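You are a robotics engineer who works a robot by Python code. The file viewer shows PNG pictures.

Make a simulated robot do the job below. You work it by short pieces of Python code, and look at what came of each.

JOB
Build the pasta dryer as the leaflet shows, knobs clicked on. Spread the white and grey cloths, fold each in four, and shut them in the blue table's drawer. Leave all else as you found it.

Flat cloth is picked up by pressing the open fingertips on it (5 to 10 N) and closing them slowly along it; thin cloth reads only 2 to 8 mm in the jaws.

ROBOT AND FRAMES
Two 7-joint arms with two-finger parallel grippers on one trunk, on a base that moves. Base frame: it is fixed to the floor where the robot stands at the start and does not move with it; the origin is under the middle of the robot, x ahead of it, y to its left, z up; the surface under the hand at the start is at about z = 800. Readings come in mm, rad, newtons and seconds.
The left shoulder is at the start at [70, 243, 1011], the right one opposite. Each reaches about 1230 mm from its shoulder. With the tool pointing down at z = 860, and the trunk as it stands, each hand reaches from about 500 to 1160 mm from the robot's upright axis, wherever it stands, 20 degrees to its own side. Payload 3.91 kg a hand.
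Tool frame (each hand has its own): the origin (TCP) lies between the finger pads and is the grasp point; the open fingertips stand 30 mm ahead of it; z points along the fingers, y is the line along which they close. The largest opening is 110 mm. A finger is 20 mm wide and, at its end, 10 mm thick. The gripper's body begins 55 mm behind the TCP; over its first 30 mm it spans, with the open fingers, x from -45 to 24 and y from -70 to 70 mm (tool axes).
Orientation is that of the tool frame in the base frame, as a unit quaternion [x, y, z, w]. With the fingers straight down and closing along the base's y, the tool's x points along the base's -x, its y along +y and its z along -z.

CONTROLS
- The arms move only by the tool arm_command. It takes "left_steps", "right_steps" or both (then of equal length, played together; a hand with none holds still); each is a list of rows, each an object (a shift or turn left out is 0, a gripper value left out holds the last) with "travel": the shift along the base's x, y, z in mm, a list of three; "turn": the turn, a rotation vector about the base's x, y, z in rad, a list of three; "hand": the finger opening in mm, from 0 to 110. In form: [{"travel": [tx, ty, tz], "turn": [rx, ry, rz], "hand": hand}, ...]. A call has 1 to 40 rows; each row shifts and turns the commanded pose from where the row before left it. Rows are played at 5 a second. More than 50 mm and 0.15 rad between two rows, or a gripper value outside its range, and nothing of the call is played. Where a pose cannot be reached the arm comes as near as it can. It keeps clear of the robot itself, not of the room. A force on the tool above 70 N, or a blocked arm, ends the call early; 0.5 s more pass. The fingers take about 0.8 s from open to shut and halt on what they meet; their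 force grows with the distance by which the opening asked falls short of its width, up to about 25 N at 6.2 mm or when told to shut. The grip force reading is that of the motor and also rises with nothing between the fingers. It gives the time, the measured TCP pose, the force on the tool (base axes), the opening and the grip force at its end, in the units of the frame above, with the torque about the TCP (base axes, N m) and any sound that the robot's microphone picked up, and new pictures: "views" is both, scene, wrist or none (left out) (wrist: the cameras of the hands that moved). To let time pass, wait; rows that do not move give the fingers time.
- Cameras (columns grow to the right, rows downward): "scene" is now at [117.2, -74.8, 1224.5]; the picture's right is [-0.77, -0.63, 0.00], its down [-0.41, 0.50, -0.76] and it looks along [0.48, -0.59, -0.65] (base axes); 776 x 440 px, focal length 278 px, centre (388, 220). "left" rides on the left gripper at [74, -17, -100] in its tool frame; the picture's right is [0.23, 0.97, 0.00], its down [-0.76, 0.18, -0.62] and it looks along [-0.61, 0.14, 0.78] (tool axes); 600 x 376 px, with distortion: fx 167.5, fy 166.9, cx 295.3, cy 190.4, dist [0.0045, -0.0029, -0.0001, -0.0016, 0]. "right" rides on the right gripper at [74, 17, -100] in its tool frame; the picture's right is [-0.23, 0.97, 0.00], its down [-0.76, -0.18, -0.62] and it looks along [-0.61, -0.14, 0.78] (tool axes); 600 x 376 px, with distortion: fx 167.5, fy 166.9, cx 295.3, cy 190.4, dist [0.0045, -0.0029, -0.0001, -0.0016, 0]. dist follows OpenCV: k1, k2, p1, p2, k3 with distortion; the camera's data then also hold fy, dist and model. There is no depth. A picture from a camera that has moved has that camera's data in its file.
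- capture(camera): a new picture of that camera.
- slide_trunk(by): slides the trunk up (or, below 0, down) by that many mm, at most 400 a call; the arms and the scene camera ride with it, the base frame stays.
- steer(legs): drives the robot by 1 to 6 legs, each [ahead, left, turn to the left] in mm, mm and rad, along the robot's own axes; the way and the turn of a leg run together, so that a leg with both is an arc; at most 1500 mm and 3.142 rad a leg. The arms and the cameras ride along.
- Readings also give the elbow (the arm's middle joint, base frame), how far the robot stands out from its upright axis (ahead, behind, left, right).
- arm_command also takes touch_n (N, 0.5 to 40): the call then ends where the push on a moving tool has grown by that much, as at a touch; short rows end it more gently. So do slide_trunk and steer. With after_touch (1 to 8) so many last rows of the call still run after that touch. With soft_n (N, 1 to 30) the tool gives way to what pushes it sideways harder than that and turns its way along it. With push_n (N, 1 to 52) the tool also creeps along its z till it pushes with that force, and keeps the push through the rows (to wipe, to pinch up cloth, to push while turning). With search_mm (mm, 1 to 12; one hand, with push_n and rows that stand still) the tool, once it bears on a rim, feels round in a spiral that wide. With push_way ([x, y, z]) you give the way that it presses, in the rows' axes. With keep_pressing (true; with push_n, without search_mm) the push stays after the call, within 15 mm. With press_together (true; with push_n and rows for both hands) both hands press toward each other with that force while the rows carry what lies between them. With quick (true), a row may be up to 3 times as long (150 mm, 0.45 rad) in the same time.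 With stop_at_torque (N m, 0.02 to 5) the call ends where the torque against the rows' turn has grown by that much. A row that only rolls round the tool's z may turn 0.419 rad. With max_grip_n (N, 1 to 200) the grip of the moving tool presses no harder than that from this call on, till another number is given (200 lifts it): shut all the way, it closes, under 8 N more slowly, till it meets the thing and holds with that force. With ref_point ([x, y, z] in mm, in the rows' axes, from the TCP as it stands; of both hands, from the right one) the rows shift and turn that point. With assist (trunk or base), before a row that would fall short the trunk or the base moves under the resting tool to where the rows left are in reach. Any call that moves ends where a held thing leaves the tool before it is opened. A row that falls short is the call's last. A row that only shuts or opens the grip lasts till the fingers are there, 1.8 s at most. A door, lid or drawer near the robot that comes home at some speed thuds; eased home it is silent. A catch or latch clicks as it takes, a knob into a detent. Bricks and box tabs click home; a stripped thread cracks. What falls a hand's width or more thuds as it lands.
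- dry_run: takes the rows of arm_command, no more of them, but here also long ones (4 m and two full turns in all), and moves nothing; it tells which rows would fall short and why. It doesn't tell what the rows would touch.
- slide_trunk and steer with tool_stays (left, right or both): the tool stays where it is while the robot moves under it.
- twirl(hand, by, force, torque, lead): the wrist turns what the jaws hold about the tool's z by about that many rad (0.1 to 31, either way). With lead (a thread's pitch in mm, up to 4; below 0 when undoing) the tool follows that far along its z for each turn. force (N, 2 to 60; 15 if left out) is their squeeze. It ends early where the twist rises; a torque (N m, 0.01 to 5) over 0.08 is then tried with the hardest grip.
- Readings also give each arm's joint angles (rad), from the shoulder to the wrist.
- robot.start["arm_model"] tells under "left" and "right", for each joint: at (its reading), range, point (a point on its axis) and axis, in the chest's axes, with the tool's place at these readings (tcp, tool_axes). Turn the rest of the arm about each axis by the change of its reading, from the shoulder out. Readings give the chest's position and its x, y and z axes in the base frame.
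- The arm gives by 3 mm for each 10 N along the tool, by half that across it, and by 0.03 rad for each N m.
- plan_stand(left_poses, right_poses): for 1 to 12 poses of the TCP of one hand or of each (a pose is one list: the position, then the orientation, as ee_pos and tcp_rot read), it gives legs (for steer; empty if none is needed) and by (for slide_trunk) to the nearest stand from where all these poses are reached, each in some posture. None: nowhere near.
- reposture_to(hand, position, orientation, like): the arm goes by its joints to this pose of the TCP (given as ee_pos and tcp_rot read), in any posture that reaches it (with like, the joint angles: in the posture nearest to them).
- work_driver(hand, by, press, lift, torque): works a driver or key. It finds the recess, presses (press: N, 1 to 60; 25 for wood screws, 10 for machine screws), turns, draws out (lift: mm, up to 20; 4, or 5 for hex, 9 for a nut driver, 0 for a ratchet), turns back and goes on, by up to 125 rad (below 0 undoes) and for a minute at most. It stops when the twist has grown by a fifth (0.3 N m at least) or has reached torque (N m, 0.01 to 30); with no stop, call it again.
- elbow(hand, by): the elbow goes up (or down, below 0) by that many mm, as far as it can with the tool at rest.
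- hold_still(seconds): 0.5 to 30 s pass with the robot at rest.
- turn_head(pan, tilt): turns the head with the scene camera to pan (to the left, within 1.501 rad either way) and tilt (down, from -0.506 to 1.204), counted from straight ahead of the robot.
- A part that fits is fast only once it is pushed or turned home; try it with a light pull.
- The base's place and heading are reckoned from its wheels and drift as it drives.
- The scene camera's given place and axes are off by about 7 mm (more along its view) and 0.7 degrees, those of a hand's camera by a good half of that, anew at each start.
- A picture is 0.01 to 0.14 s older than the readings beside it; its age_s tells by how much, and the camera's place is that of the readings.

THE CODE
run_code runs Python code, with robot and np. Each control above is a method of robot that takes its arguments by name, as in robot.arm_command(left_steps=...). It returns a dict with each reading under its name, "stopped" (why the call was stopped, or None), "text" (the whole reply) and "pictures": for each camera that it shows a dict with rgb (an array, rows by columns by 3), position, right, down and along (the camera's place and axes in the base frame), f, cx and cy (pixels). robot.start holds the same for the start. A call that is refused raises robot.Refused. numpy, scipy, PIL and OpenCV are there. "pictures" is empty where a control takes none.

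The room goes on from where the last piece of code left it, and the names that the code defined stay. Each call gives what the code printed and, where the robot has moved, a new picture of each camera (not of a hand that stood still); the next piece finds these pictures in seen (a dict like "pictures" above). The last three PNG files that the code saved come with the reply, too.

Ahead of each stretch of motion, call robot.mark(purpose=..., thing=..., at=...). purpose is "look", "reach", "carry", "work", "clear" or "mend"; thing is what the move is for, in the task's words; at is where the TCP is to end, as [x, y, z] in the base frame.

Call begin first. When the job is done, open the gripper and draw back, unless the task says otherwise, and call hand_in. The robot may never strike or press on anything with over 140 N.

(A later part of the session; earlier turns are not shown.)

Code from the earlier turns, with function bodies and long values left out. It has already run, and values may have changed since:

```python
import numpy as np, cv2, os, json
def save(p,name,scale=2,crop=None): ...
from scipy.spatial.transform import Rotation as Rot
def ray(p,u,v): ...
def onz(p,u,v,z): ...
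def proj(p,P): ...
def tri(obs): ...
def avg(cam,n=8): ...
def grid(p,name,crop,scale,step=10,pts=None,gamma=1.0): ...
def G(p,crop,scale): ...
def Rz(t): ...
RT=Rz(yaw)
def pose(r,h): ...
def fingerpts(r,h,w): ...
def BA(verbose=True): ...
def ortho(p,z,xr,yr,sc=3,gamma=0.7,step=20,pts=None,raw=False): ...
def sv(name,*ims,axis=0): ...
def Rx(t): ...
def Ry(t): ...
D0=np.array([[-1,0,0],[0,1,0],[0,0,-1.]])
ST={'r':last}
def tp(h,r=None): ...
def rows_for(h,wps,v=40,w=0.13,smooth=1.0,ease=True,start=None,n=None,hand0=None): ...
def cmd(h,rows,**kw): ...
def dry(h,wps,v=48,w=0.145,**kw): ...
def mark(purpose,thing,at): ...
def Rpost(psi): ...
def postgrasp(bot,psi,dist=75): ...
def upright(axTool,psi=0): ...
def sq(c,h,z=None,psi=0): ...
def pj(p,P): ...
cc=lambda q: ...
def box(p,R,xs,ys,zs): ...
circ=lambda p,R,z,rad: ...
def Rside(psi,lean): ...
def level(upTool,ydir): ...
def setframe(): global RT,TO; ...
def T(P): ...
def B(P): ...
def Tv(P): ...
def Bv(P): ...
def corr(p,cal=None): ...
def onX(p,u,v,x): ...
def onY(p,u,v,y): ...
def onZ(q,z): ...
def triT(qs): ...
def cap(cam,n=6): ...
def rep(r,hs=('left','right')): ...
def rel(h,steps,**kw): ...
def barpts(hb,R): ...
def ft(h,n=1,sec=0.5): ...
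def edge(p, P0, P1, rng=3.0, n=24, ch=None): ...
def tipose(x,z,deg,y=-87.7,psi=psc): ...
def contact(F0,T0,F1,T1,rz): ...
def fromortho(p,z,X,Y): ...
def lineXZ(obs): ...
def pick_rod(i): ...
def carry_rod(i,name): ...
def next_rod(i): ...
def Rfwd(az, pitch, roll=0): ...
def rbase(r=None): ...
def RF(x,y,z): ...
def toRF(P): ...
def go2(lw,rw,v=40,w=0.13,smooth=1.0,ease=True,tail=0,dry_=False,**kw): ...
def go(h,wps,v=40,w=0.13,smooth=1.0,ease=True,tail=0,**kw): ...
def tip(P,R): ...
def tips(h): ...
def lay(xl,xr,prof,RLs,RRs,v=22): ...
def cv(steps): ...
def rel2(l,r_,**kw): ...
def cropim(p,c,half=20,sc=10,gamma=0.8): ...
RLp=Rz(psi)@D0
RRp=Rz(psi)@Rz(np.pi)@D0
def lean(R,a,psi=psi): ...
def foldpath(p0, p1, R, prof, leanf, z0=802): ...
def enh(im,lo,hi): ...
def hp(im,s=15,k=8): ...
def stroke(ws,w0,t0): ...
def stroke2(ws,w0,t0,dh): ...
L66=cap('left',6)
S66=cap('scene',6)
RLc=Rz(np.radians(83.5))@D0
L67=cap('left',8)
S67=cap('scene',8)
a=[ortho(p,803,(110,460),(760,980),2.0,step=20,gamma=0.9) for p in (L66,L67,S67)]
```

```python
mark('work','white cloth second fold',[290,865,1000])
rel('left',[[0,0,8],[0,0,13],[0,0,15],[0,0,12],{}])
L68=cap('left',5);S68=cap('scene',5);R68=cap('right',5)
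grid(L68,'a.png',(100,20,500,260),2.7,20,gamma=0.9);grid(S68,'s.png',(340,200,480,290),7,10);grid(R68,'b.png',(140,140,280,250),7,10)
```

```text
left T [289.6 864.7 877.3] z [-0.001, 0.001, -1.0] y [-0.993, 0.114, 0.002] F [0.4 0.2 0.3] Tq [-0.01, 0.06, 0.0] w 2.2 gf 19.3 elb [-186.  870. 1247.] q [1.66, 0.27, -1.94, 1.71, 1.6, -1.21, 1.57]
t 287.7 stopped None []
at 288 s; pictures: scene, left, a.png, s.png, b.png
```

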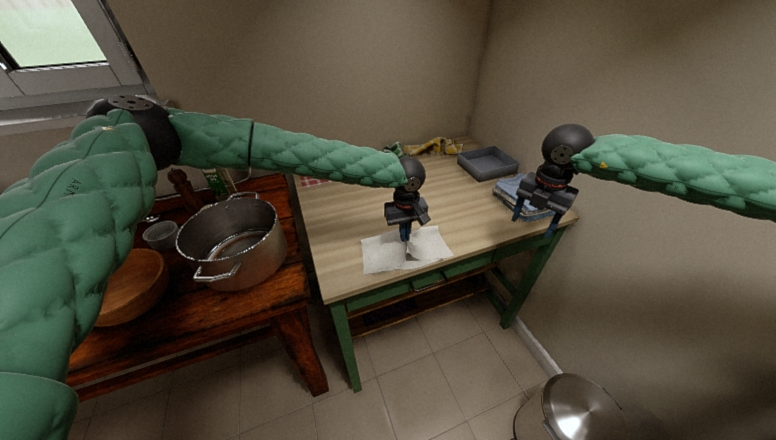

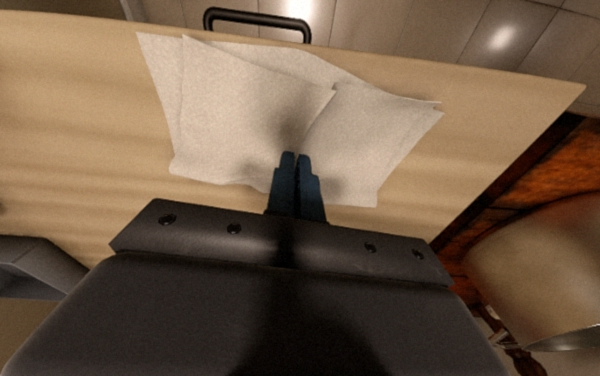

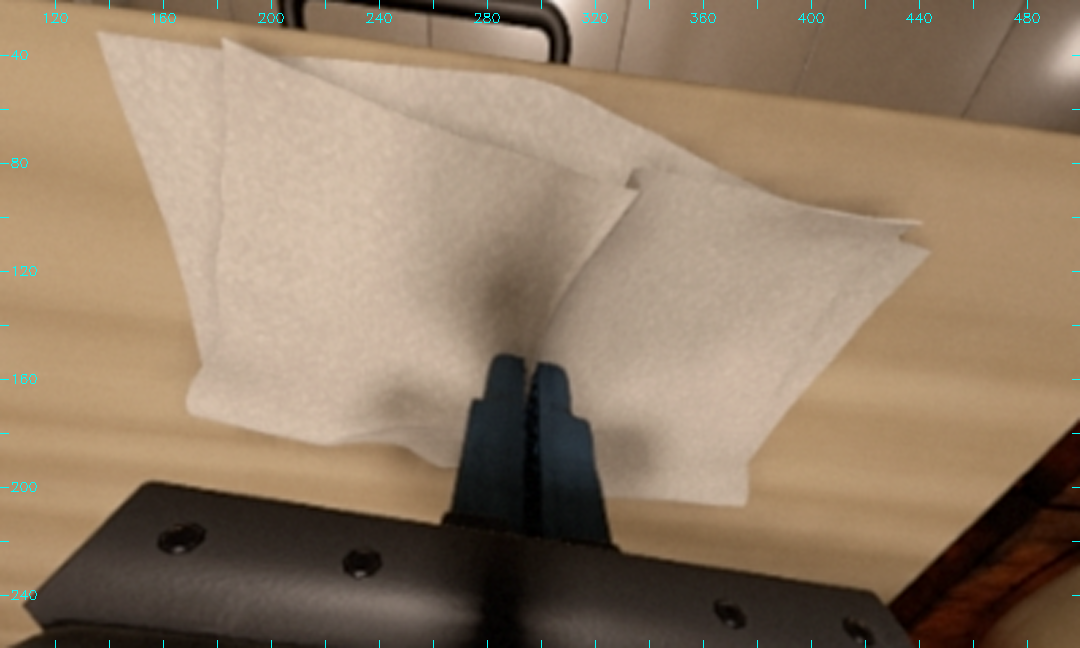

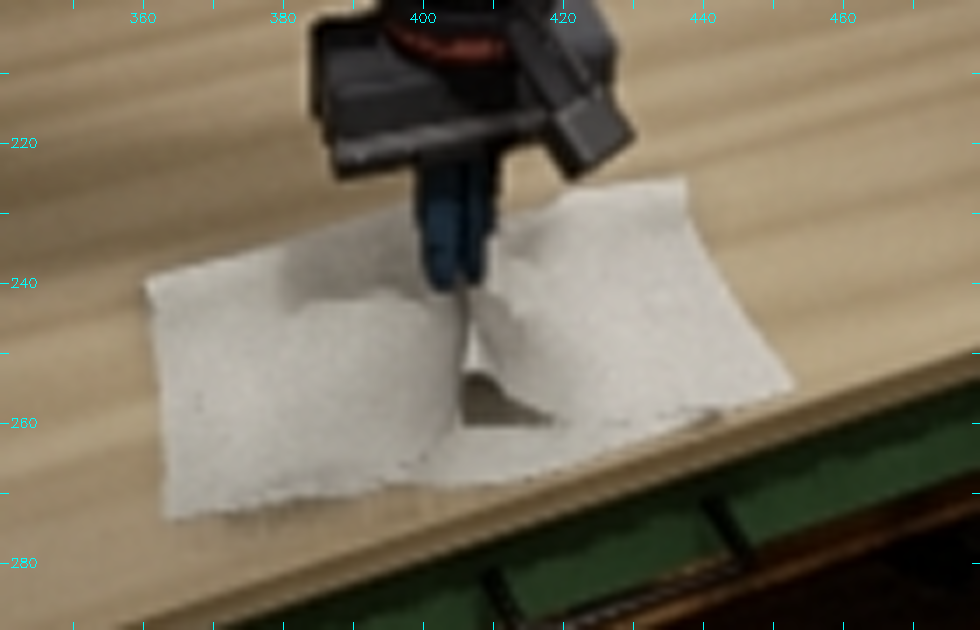

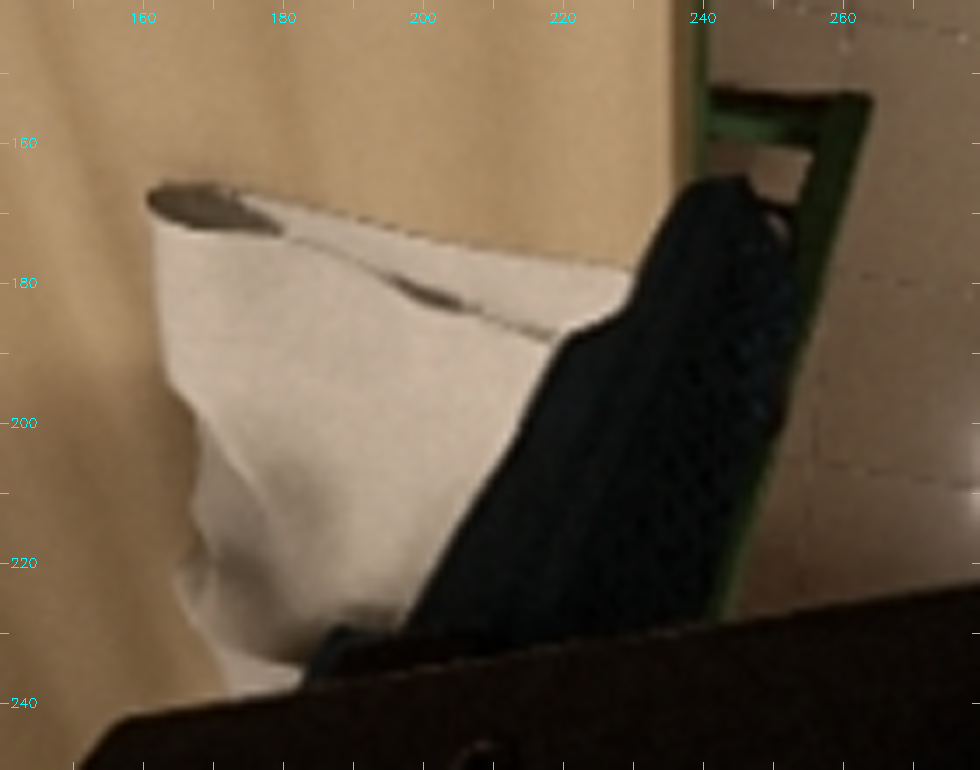

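```python
mark('mend','white cloth top layer',[296,863,836])
rel('left',[[2,0,-10],[3,0,-14],[2,-1,-11],[1,-1,-6],{'hand':20},{'hand':45},{'hand':70},{'travel':[0,0,8]},{'travel':[-5,0,20]}])
RLc2=Rz(np.radians(84.5))@D0
RRc2=Rz(np.radians(-95.5-180))@D0
print(tp('right')[1][:,0])
L69=cap('left',6);S69=cap('scene',6)
a=[ortho(p,803,(110,460),(760,980),2.5,step=20,gamma=0.9) for p in (L69,S69)]
sv('c.png',np.concatenate(a,1))
sv('d.png',np.concatenate([hp(x,12,7) for x in a],1))
```

```text
left T [292.7 862.6 864.2] z [0.003, -0.005, -1.0] y [-0.993, 0.114, -0.004] F [0.5 0.2 0.3] Tq [-0.03, 0.07, -0.01] w 70.2 gf 0.1 elb [-183.  869. 1236.] q [1.65, 0.26, -1.95, 1.7, 1.6, -1.2, 1.57]
t 290.8 stopped None []
[0.9 0.4 0. ]
at 291 s; pictures: scene, left, c.png, d.png
```

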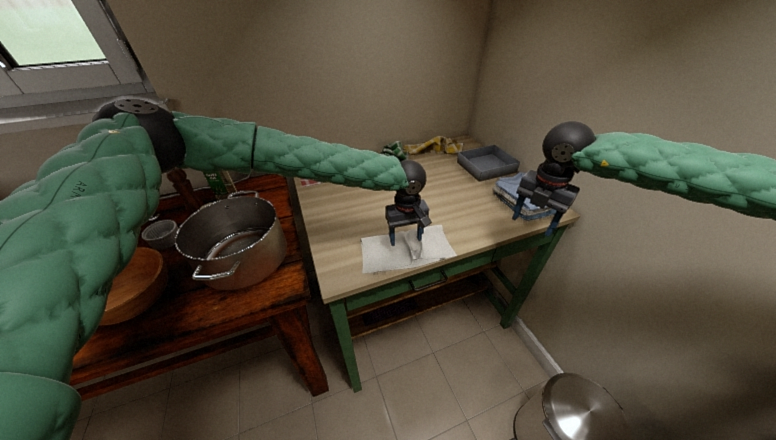

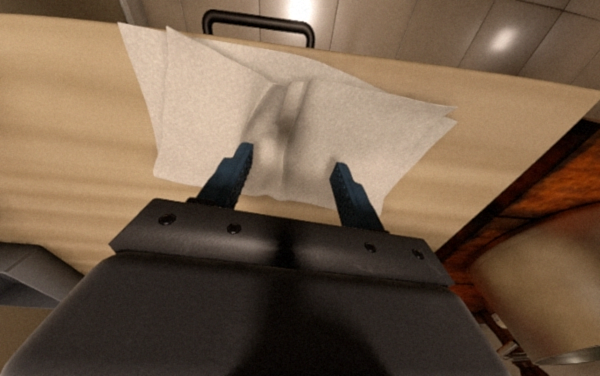

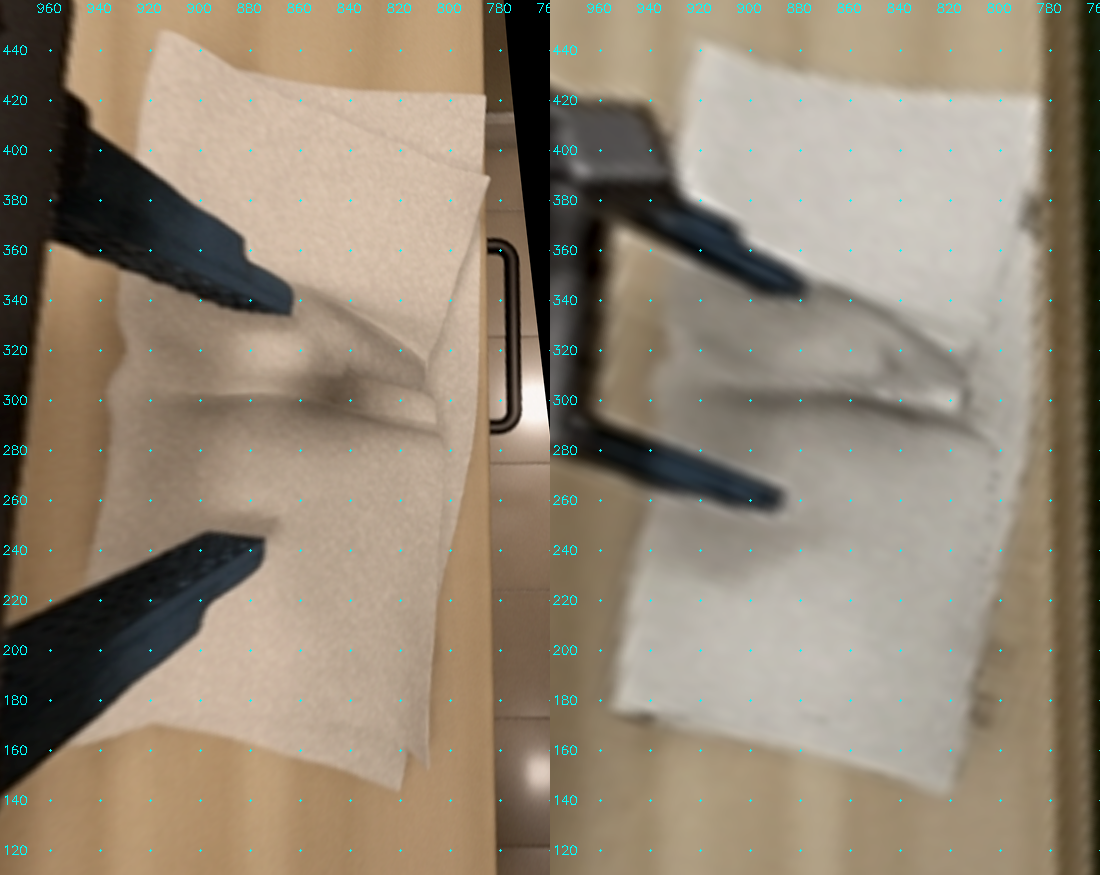

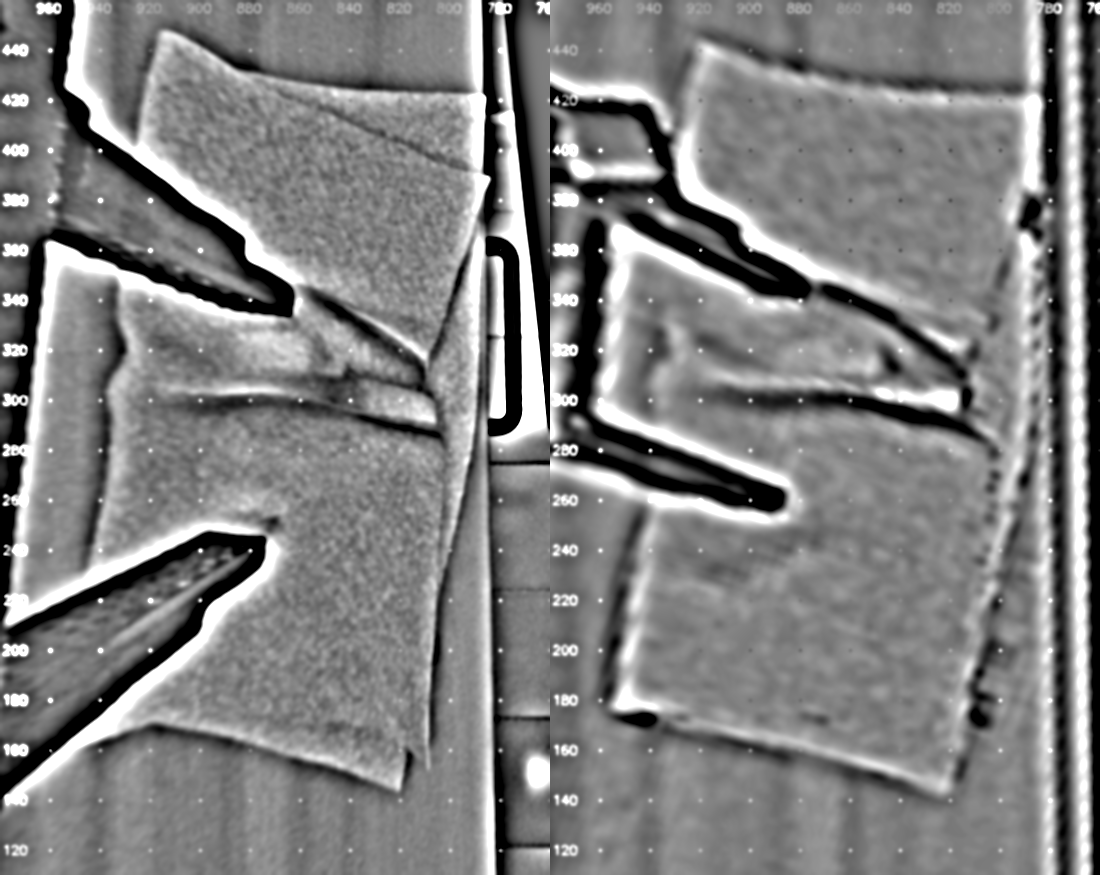

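```python
mark('mend','white cloth top layer',[383,832,833])
RRs2=Rz(np.radians(-95))@D0
RLd=Rz(np.radians(-5))@D0
go2([(tip([230,862,850],RLc),Rz(np.radians(40))@D0,30),(tip([188,860,830],RLd),Rz(np.radians(5))@D0,0),(tip([187,860,809],RLd),RLd,0)],
    [(tip([450,790,890],RRs2),Rz(np.radians(-120))@D0,30),(tip([385,830,835],RRs2),RRs2,0),(tip([383,832,809],RRs2),RRs2,0)],v=35,w=0.14)
rel2([{}]*4,[{}]*4,push_n=4)
stl=[{'travel':[-1.2,1.0,0]}]*6+[{}];str_=[{'travel':[5.3,0,0]}]*6+[{}]
rel2(stl,str_,push_n=4)
L70=cap('left',6);S70=cap('scene',6);R70=cap('right',6)
a=[ortho(p,803,(110,470),(760,980),2.0,step=20,gamma=0.9) for p in (L70,R70,S70)]
sv('c.png',np.concatenate(a,1))
sv('d.png',np.concatenate([hp(x,12,7) for x in a],1))
```

```text
left T [188.  860.  838.6] z [0.004, 0.004, -1.0] y [0.087, 0.996, 0.005] F [0.1 0.3 0.6] Tq [-0.02, 0.01, 0.0] w 0.0 gf 18.7 elb [-277.  867. 1233.] q [1.66, 0.44, -2.0, 1.87, 1.51, -1.16, 0.04]
right T [383.3 831.8 838.7] z [-0.007, -0.005, -1.0] y [0.996, -0.086, -0.006] F [ 0.1 -0.6 -0.1] Tq [0.06, -0.01, 0.01] w 0.0 gf 19.3 elb [ 721.  465. 1119.] q [1.35, 0.86, -1.62, 1.93, -1.79, 1.42, 0.92]
t 294.4 stopped None []
left T [188.2 860.2 833.8] z [0.004, 0.004, -1.0] y [0.087, 0.996, 0.005] F [0.2 0.3 0.6] Tq [-0.02, 0.05, -0.01] w 0.0 gf 18.4 elb [-276.  867. 1230.] q [1.65, 0.44, -2.0, 1.87, 1.5, -1.16, 0.04]
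right T [383.4 832.1 832.7] z [-0.007, -0.005, -1.0] y [0.996, -0.086, -0.006] F [-0.3 -0.8  1.2] Tq [0.07, -0.13, 0.01] w 0.0 gf 19.5 elb [ 719.  466. 1116.] q [1.34, 0.86, -1.62, 1.93, -1.8, 1.41, 0.92]
t 295.6 stopped None []
left T [181.7 866.3 832.8] z [0.006, 0.004, -1.0] y [0.087, 0.996, 0.005] F [ 2.  -1.2  4.3] Tq [-0.01, 0.04, 0.0] w 0.0 gf 18.5 elb [-283.  867. 1228.] q [1.65, 0.45, -2.0, 1.87, 1.5, -1.16, 0.02]
right T [414.7 832.4 832.8] z [-0.007, -0.005, -1.0] y [0.996, -0.086, -0.006] F [-2.2 -0.4  3.7] Tq [0.06, -0.03, 0.01] w 0.0 gf 20.4 elb [ 730.  448. 1118.] q [1.34, 0.89, -1.61, 1.91, -1.79, 1.4, 0.86]
t 297.3 stopped None []
at 297 s; pictures: scene, right, left, c.png, d.png
```

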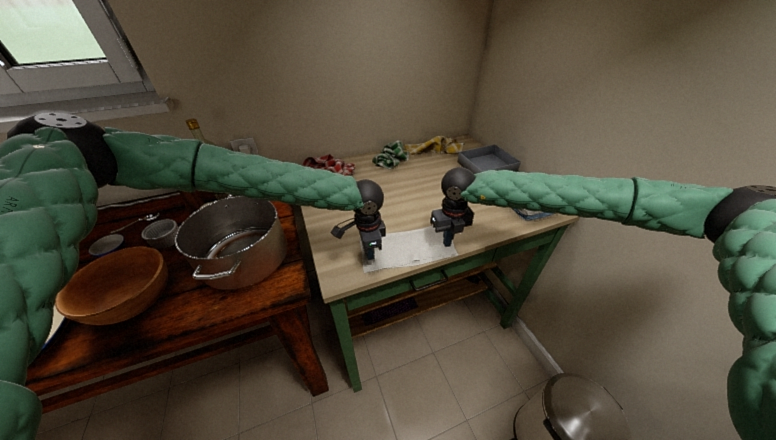

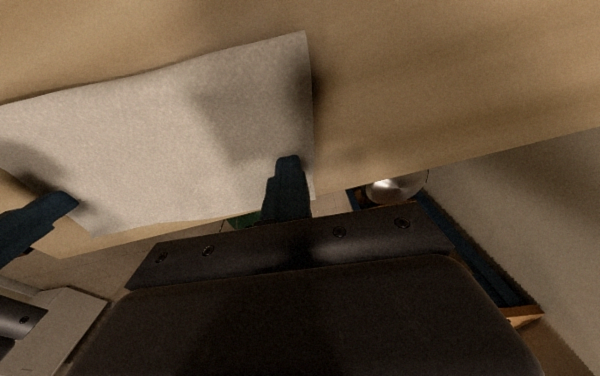

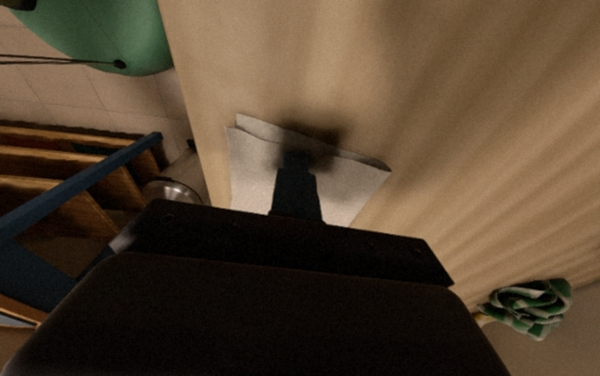

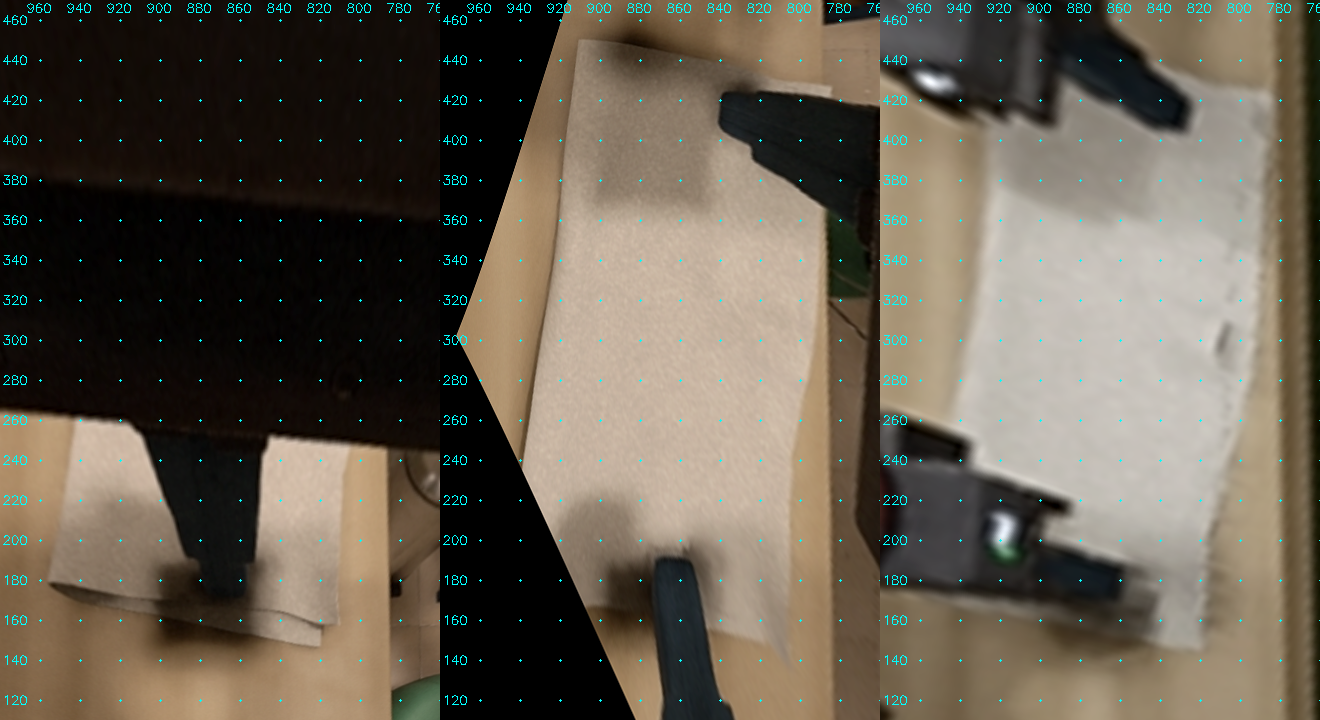

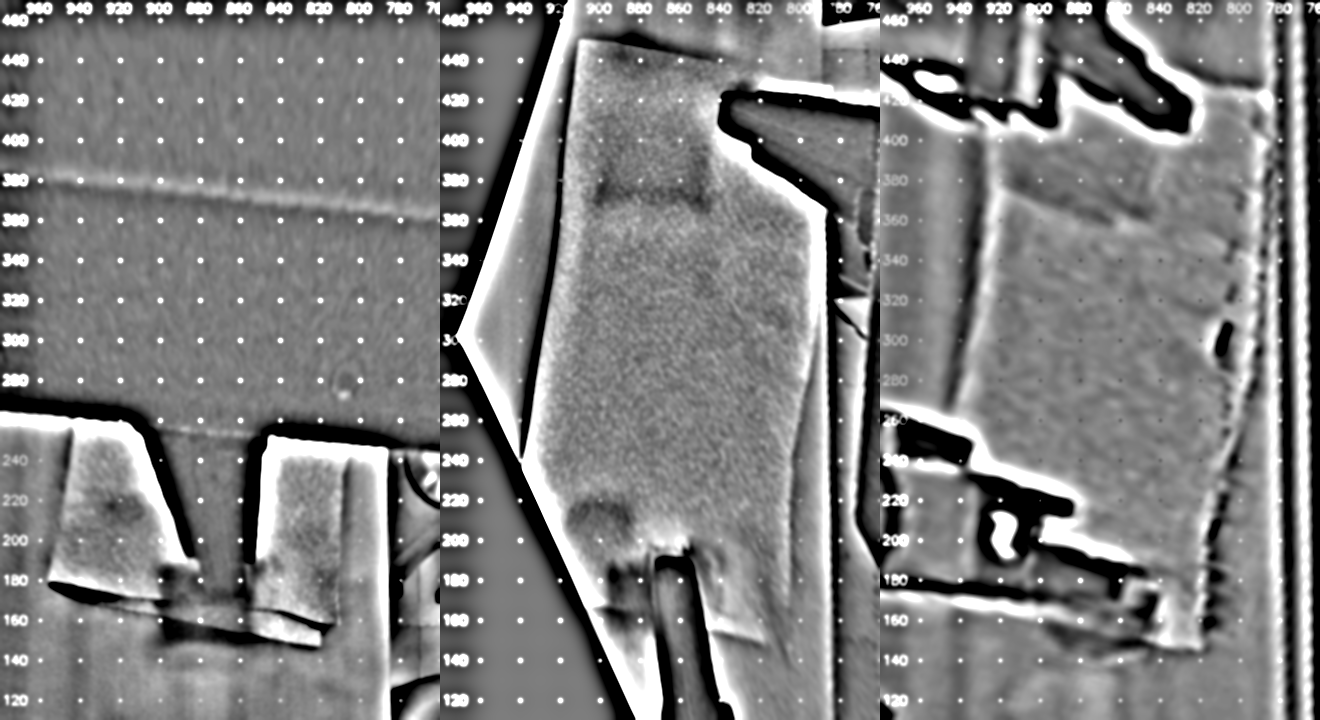

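```python
mark('work','white cloth to the table edge',[414,801,833])
rel2([{'travel':[0.3,-6,0]}]*5+[{}],[{'travel':[-0.3,-3.1,0]}]*5+[{}],push_n=4)
L71=cap('left',4);S71=cap('scene',4);R71=cap('right',4)
a=[ortho(p,803,(110,470),(740,960),2.0,step=20,gamma=0.9) for p in (L71,R71,S71)]
sv('c.png',np.concatenate(a,1))
```

```text
left T [182.3 837.5 832.8] z [0.004, 0.006, -1.0] y [0.087, 0.996, 0.007] F [-0.   1.4  4.1] Tq [-0.01, 0.07, 0.0] w 0.0 gf 18.8 elb [-281.  867. 1227.] q [1.64, 0.44, -2.0, 1.92, 1.48, -1.17, 0.09]
right T [414.1 817.1 832.8] z [-0.005, -0.003, -1.0] y [0.996, -0.086, -0.005] F [-0.8  0.1  3.4] Tq [0.08, -0.08, 0.02] w 0.0 gf 19.9 elb [ 736.  438. 1118.] q [1.33, 0.92, -1.61, 1.94, -1.8, 1.4, 0.88]
t 298.9 stopped None []
at 299 s; pictures: scene, right, left, c.png
```

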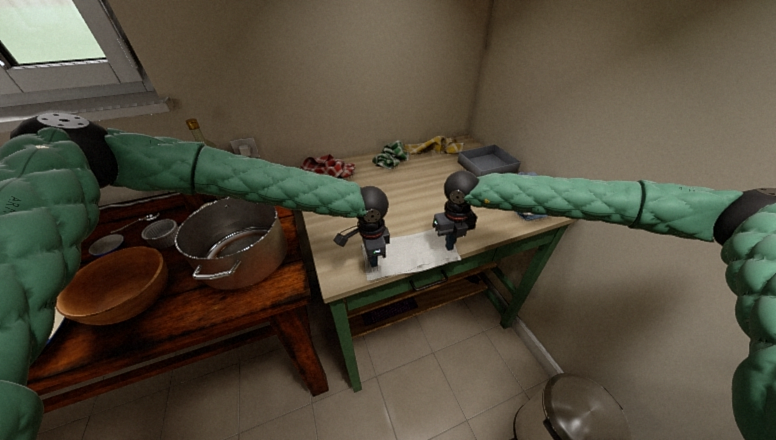

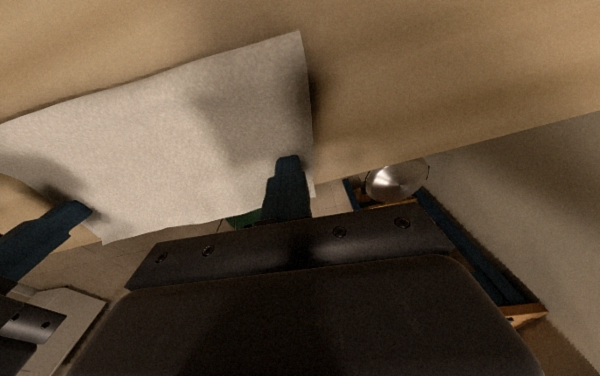

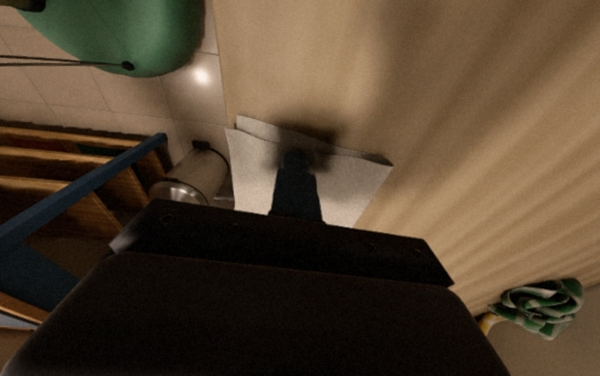

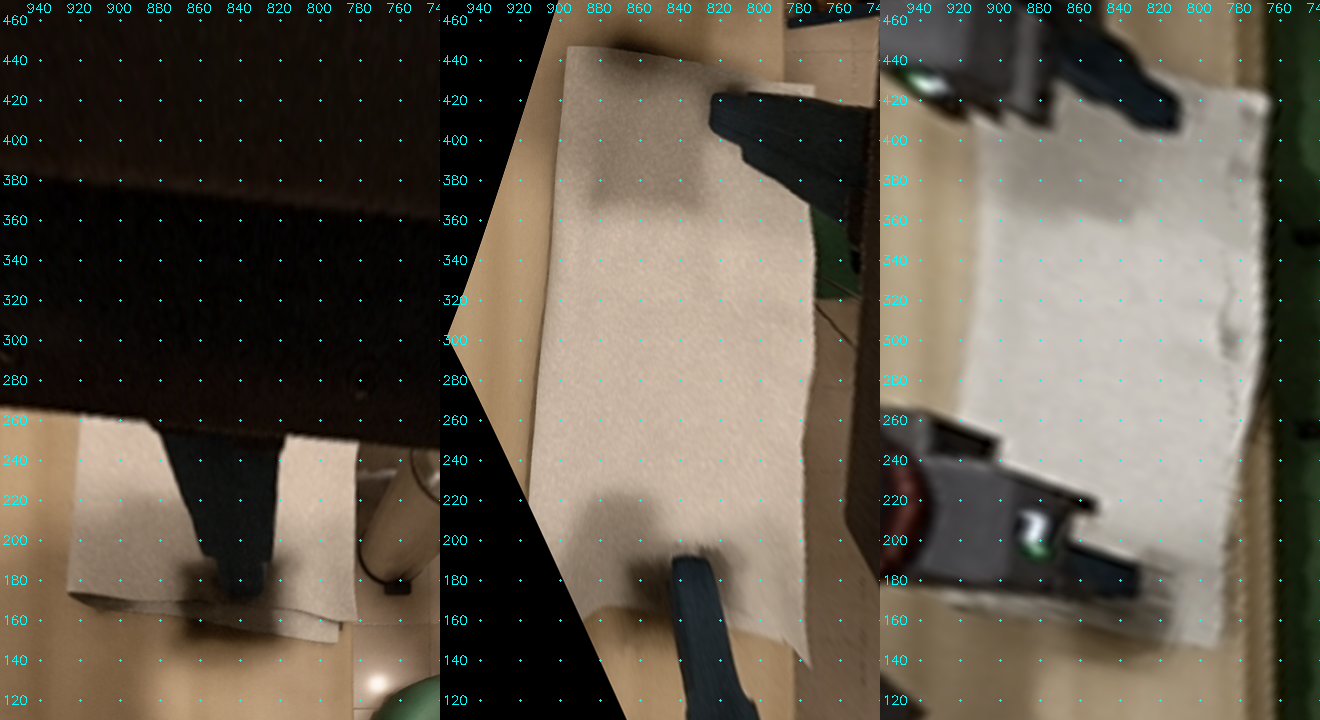

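```python
rel2([{'travel':[0.3,-6.8,0]}]*5+[{}],[{'travel':[-0.3,-3.4,0]}]*5+[{}],push_n=4)
L72=cap('left',5);S72=cap('scene',5);R72=cap('right',4)
a=[ortho(p,803,(110,470),(720,940),2.0,step=20,gamma=0.9) for p in (L72,R72,S72)]
sv('c.png',np.concatenate(a,1))
grid(L72,'a.png',(170,70,420,230),4,10)
```

```text
left T [184.2 802.6 832.8] z [0.004, 0.006, -1.0] y [0.087, 0.996, 0.007] F [-0.3  1.5  3.9] Tq [-0.05, 0.07, -0.01] w 0.0 gf 18.3 elb [-275.  868. 1224.] q [1.64, 0.44, -2.0, 1.98, 1.44, -1.17, 0.16]
right T [413.  800.9 832.6] z [-0.005, -0.003, -1.0] y [0.996, -0.086, -0.005] F [-0.1  1.   5.3] Tq [0.08, -0.08, 0.02] w 0.0 gf 19.7 elb [ 740.  427. 1118.] q [1.32, 0.94, -1.61, 1.98, -1.81, 1.4, 0.89]
t 300.3 stopped None []
at 301 s; pictures: scene, right, left, c.png, a.png
```

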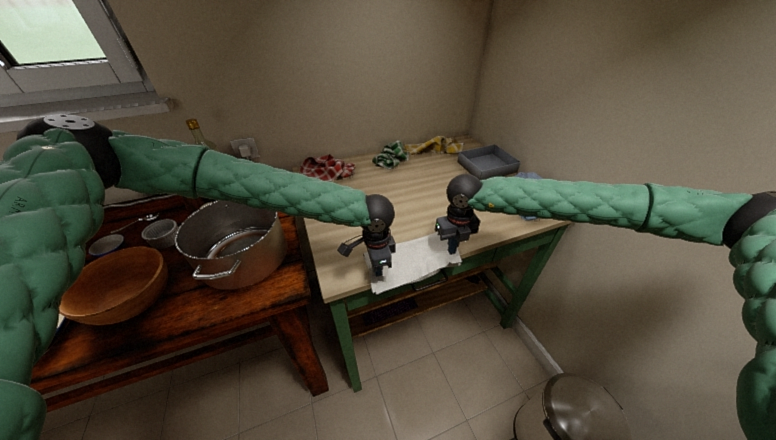

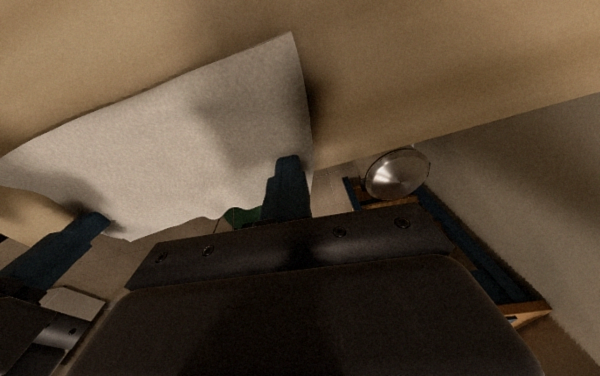

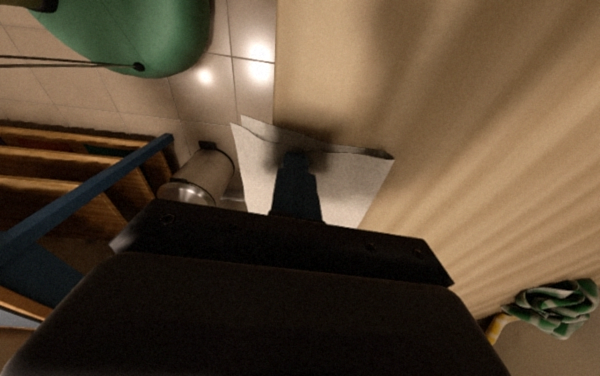

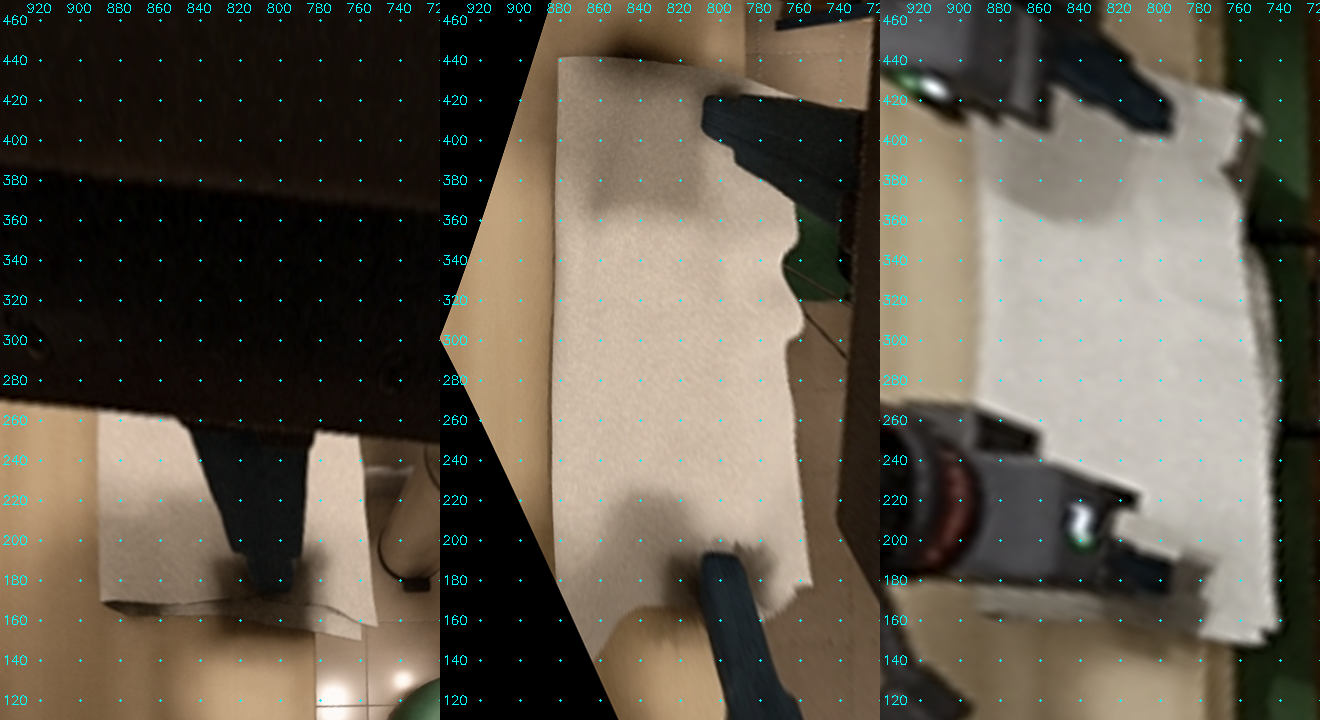

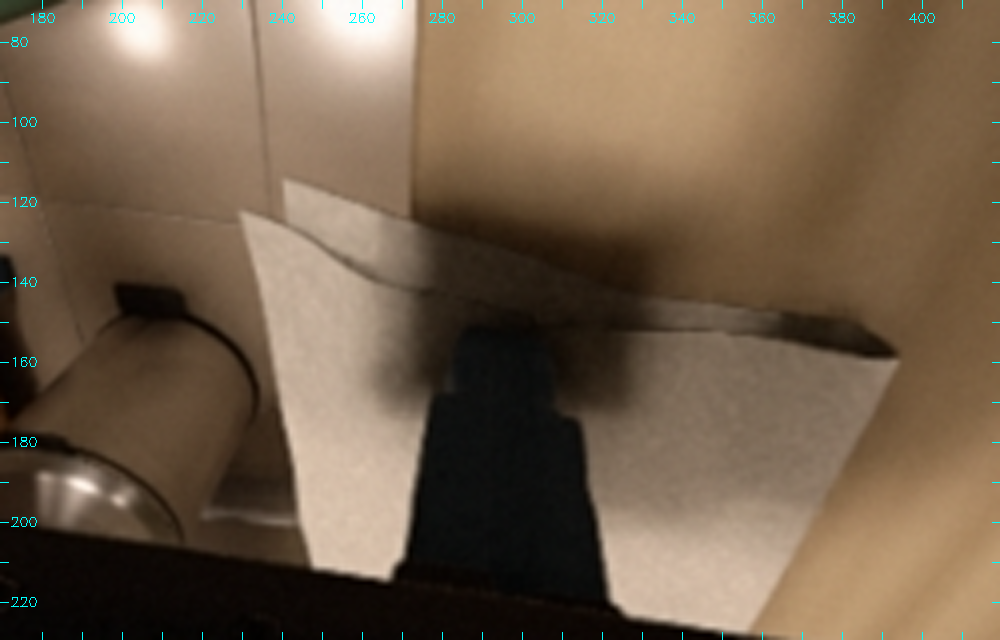

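```python
RH0=Rz(np.radians(-3))@Rx(np.pi/2)@D0
def roll(R,th): return R@Rz(th)
print(RH0,roll(RH0,np.pi/2))
wp_in=[(tip([183,795,835],RLd),Rx(0.1)@RLd,10),(tip([178,750,850],Rx(0.8)@RLd),Rx(0.8)@RLd,35),(tip([174,725,815],RH0),Rx(-0.1)@RH0,52),(tip([174,742,801],RH0),RH0,52),(tip([175,778,801],RH0),RH0,52)]
wp_f=[]
for th in np.linspace(0,np.pi,7)[1:]:
    Rr=roll(RH0,th);wp_f.append((tip([289-114*np.cos(th),778,803+14*th/np.pi+92*np.sin(th)],Rr),Rr))
rows=rows_for('left',wp_in+wp_f,v=45,w=0.15,smooth=0)
print(len(rows))
rows=rows_for('left',wp_in+wp_f,v=80,w=0.25,smooth=0)
print(robot.dry_run(left_steps=rows)['text'])
```

```text
[[-1.   0.   0.1]
 [ 0.1  0.   1. ]
 [ 0.   1.  -0. ]] [[-0.   1.   0.1]
 [ 0.  -0.1  1. ]
 [ 1.   0.  -0. ]]
34
left hand would fall short: row 7, 8, 9, 10, 11 (row 7: joint 3, 6 at its end (1 is at the shoulder); short by 22.0 mm and 0.192 rad; another posture of the arm reaches the last pose; with assist the robot looks for a place from which the rows are in reach)
at 301 s; pictures: scene
```

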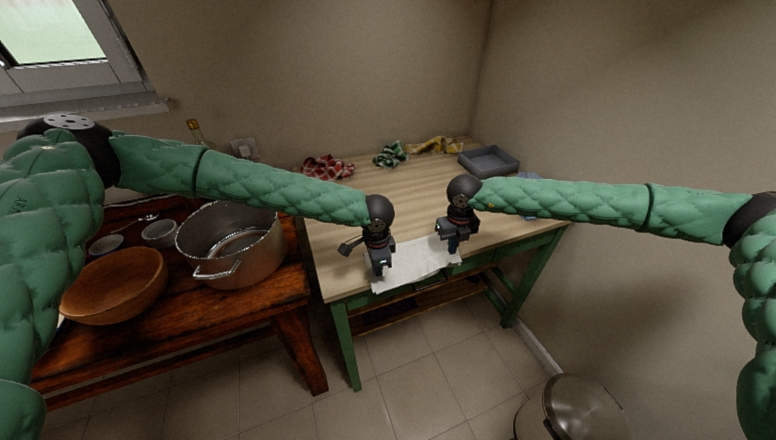

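```python
am=robot.start['arm_model']
print(am['left'])
print([k for k in ST['r'].keys()])
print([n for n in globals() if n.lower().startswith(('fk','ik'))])
```

```text
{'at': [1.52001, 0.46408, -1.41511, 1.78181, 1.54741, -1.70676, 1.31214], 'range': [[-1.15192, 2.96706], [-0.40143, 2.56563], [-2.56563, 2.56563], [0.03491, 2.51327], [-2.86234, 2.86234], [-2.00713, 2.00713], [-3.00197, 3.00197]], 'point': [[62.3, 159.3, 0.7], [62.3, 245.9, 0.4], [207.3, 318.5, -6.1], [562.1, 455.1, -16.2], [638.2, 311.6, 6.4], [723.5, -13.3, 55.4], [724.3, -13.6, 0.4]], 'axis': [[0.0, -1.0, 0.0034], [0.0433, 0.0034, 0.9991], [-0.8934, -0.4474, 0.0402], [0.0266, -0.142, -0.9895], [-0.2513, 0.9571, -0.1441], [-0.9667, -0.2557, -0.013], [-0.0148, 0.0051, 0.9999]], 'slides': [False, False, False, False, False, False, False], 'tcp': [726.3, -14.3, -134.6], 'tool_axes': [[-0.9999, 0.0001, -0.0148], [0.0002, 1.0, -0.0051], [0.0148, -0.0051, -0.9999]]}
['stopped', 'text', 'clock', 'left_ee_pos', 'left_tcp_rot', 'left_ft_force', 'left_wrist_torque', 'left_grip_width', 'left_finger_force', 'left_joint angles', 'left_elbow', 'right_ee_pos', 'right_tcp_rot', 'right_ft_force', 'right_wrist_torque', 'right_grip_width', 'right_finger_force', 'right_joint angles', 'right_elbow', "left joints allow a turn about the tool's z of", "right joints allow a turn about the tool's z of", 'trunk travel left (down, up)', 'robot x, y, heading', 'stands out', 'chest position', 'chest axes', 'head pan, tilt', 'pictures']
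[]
at 301 s; pictures: none, as the robot has not moved
```

```python
from scipy.optimize import least_squares
def fk(h,q,dz=0,r=None,chest=None):
    r=r or ST['r'];m=am[h]
    Rc=np.eye(3);tc=np.zeros(3);pts=[]
    for i in range(7):
        a=np.array(m['axis'][i]);p=np.array(m['point'][i]);pts.append(Rc@p+tc)
        Ri=Rot.from_rotvec(a/np.linalg.norm(a)*(q[i]-m['at'][i])).as_matrix()
        tc=Rc@(p-Ri@p)+tc;Rc=Rc@Ri
    P=Rc@np.array(m['tcp'])+tc;R=Rc@np.array(m['tool_axes']).T
    if chest is None:
        C=RT.T@np.array(r['chest axes']).T;c0=T(np.array(r['chest position']))+[0,0,dz]
    else: c0,C=chest
    return C@P+c0,C@R,np.array(pts)@C.T+c0
for h in('left','right'):
    P,R,pts=fk(h,ST['r'][h+'_joint angles']);print(P,tp(h)[0],np.abs(R-tp(h)[1]).max(),pts[3],pts[1],pts[5])
def ik(h,P,R,q0,q3=None,dz=0,chest=None):
    rg=np.array(am[h]['range'])
    def f(q):
        p,Rr,_=fk(h,q,dz,chest=chest);e=[(p-P)/100,Rot.from_matrix(Rr@R.T).as_rotvec()*3]
        if q3 is not None: e.append([(q[2]-q3)*3])
        else: e.append((q-q0)*0.003)
        return np.concatenate(e)
    s=least_squares(f,np.clip(q0,rg[:,0]+1e-3,rg[:,1]-1e-3),bounds=(rg[:,0],rg[:,1]))
    return s.x,np.linalg.norm(s.fun[:6])
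q0=np.array(ST['r']['left_joint angles'])
for yaw in (-3,-15,-30):
  for pit in (0,10):
    R=Rz(np.radians(yaw))@Rx(np.pi/2-np.radians(pit))@D0
    print('yaw',yaw,'pit',pit)
    q=np.array([1.2,0.4,-2,2.1,0,-1.8,1.0])
    for q3 in (-2.5,-2.1,-1.7,-1.3,-0.9,-0.5):
        q,e=ik('left',tip([174,745,801],R),R,q,q3);print('  ',np.round(q,2).tolist(),round(e,3),fk('left',q)[2][3].round())
```

```text
[180.6 798.3 838.4] [184.2 802.6 832.8] 0.007277166814777485 [-276.5  871.1 1222.7] [-215.4  332.8 1205. ] [ 178.7  795.9 1028.4]
[409.9 796.9 839.9] [413.  800.9 832.6] 0.009651654630817179 [ 740.   430.4 1118.8] [ 253.3  208.1 1205.7] [ 409.8  795.8 1029.8]
yaw -3 pit 0
   [1.74, -0.25, -2.57, 2.11, 0.64, -2.01, 1.34] 0.53 [  68.  792. 1260.]
   [1.06, 0.38, -2.03, 2.11, -0.64, -2.01, 0.27] 0.409 [-268.  802.  939.]
   [0.74, 0.41, -1.7, 2.09, -0.89, -1.94, -0.01] 0.0 [-303.  708.  824.]
   [0.35, 0.38, -1.3, 2.09, -1.14, -1.61, -0.22] 0.0 [-331.  553.  723.]
   [-0.05, 0.19, -0.9, 2.09, -1.34, -1.17, -0.37] 0.0 [-286.  347.  668.]
   [-0.44, -0.28, -0.5, 2.09, -1.63, -0.52, -0.45] 0.0 [-101.  106.  726.]
yaw -3 pit 10
   [1.7, -0.18, -2.54, 2.15, 0.57, -2.01, 1.29] 0.139 [  33.  813. 1242.]
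   [1.17, 0.36, -2.06, 2.16, -0.32, -2.01, 0.42] 0.381 [-247.  828.  987.]
   [0.8, 0.41, -1.7, 2.15, -0.66, -1.98, 0.03] 0.0 [-296.  729.  844.]
   [0.39, 0.38, -1.3, 2.15, -0.93, -1.69, -0.27] 0.0 [-324.  573.  731.]
   [-0.02, 0.18, -0.9, 2.15, -1.13, -1.28, -0.51] 0.0 [-276.  359.  667.]
   [-0.45, -0.34, -0.5, 2.15, -1.28, -0.6, -0.82] 0.0 [-73.  99. 737.]
yaw -15 pit 0
   [1.48, 0.16, -2.46, 2.17, -0.23, -2.01, 0.77] 0.417 [-139.  864. 1128.]
   [1.11, 0.38, -2.1, 2.15, -0.65, -1.98, 0.3] 0.0 [-265.  814.  961.]
   [0.73, 0.5, -1.7, 2.15, -0.91, -1.71, 0.01] 0.0 [-352.  704.  834.]
   [0.34, 0.48, -1.3, 2.15, -1.07, -1.4, -0.19] 0.0 [-379.  558.  740.]
   [-0.04, 0.29, -0.9, 2.15, -1.2, -1.01, -0.38] 0.0 [-339.  367.  678.]
   [-0.41, -0.15, -0.5, 2.15, -1.25, -0.42, -0.7] 0.0 [-167.  132.  704.]
yaw -15 pit 10
   [1.6, 0.02, -2.51, 2.21, 0.12, -2.01, 0.99] 0.093 [ -65.  853. 1190.]
   [1.18, 0.38, -2.1, 2.21, -0.4, -1.96, 0.37] 0.0 [-257.  830.  993.]
   [0.79, 0.5, -1.7, 2.21, -0.68, -1.75, 0.0] 0.0 [-346.  724.  853.]
   [0.39, 0.47, -1.3, 2.21, -0.85, -1.48, -0.27] 0.0 [-372.  578.  748.]
   [-0.01, 0.28, -0.9, 2.21, -0.97, -1.13, -0.55] 0.0 [-330.  381.  677.]
   [-0.4, -0.2, -0.5, 2.21, -0.89, -0.58, -1.08] 0.0 [-142.  129.  708.]
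yaw -30 pit 0
   [1.46, 0.21, -2.5, 2.2, -0.48, -1.95, 0.69] 0.0 [-169.  866. 1117.]
   [1.11, 0.51, -2.1, 2.2, -0.78, -1.66, 0.29] 0.0 [-334.  807.  970.]
   [0.74, 0.62, -1.7, 2.2, -0.92, -1.39, 0.06] 0.0 [-411.  702.  859.]
   [0.37, 0.6, -1.3, 2.2, -1.0, -1.12, -0.14] 0.0 [-435.  573.  772.]
   [-0.0, 0.43, -0.9, 2.2, -1.02, -0.8, -0.38] 0.0 [-403.  405.  702.]
   [-0.34, 0.03, -0.5, 2.2, -0.68, -0.35, -1.06] 0.0 [-254.  186.  685.]
yaw -30 pit 10
   [1.54, 0.19, -2.5, 2.26, -0.27, -1.84, 0.76] 0.0 [-158.  870. 1160.]
   [1.17, 0.51, -2.1, 2.26, -0.55, -1.64, 0.29] 0.0 [-329.  821.  998.]
   [0.79, 0.62, -1.7, 2.26, -0.68, -1.43, -0.01] 0.0 [-406.  720.  877.]
   [0.41, 0.6, -1.3, 2.26, -0.75, -1.2, -0.27] 0.0 [-430.  592.  780.]
   [0.03, 0.43, -0.9, 2.26, -0.74, -0.93, -0.6] 0.0 [-396.  421.  702.]
   [-0.33, 0.0, -0.5, 2.26, -0.44, -0.59, -1.32] 0.0 [-236.  190.  682.]
at 301 s; pictures: none, as the robot has not moved
```

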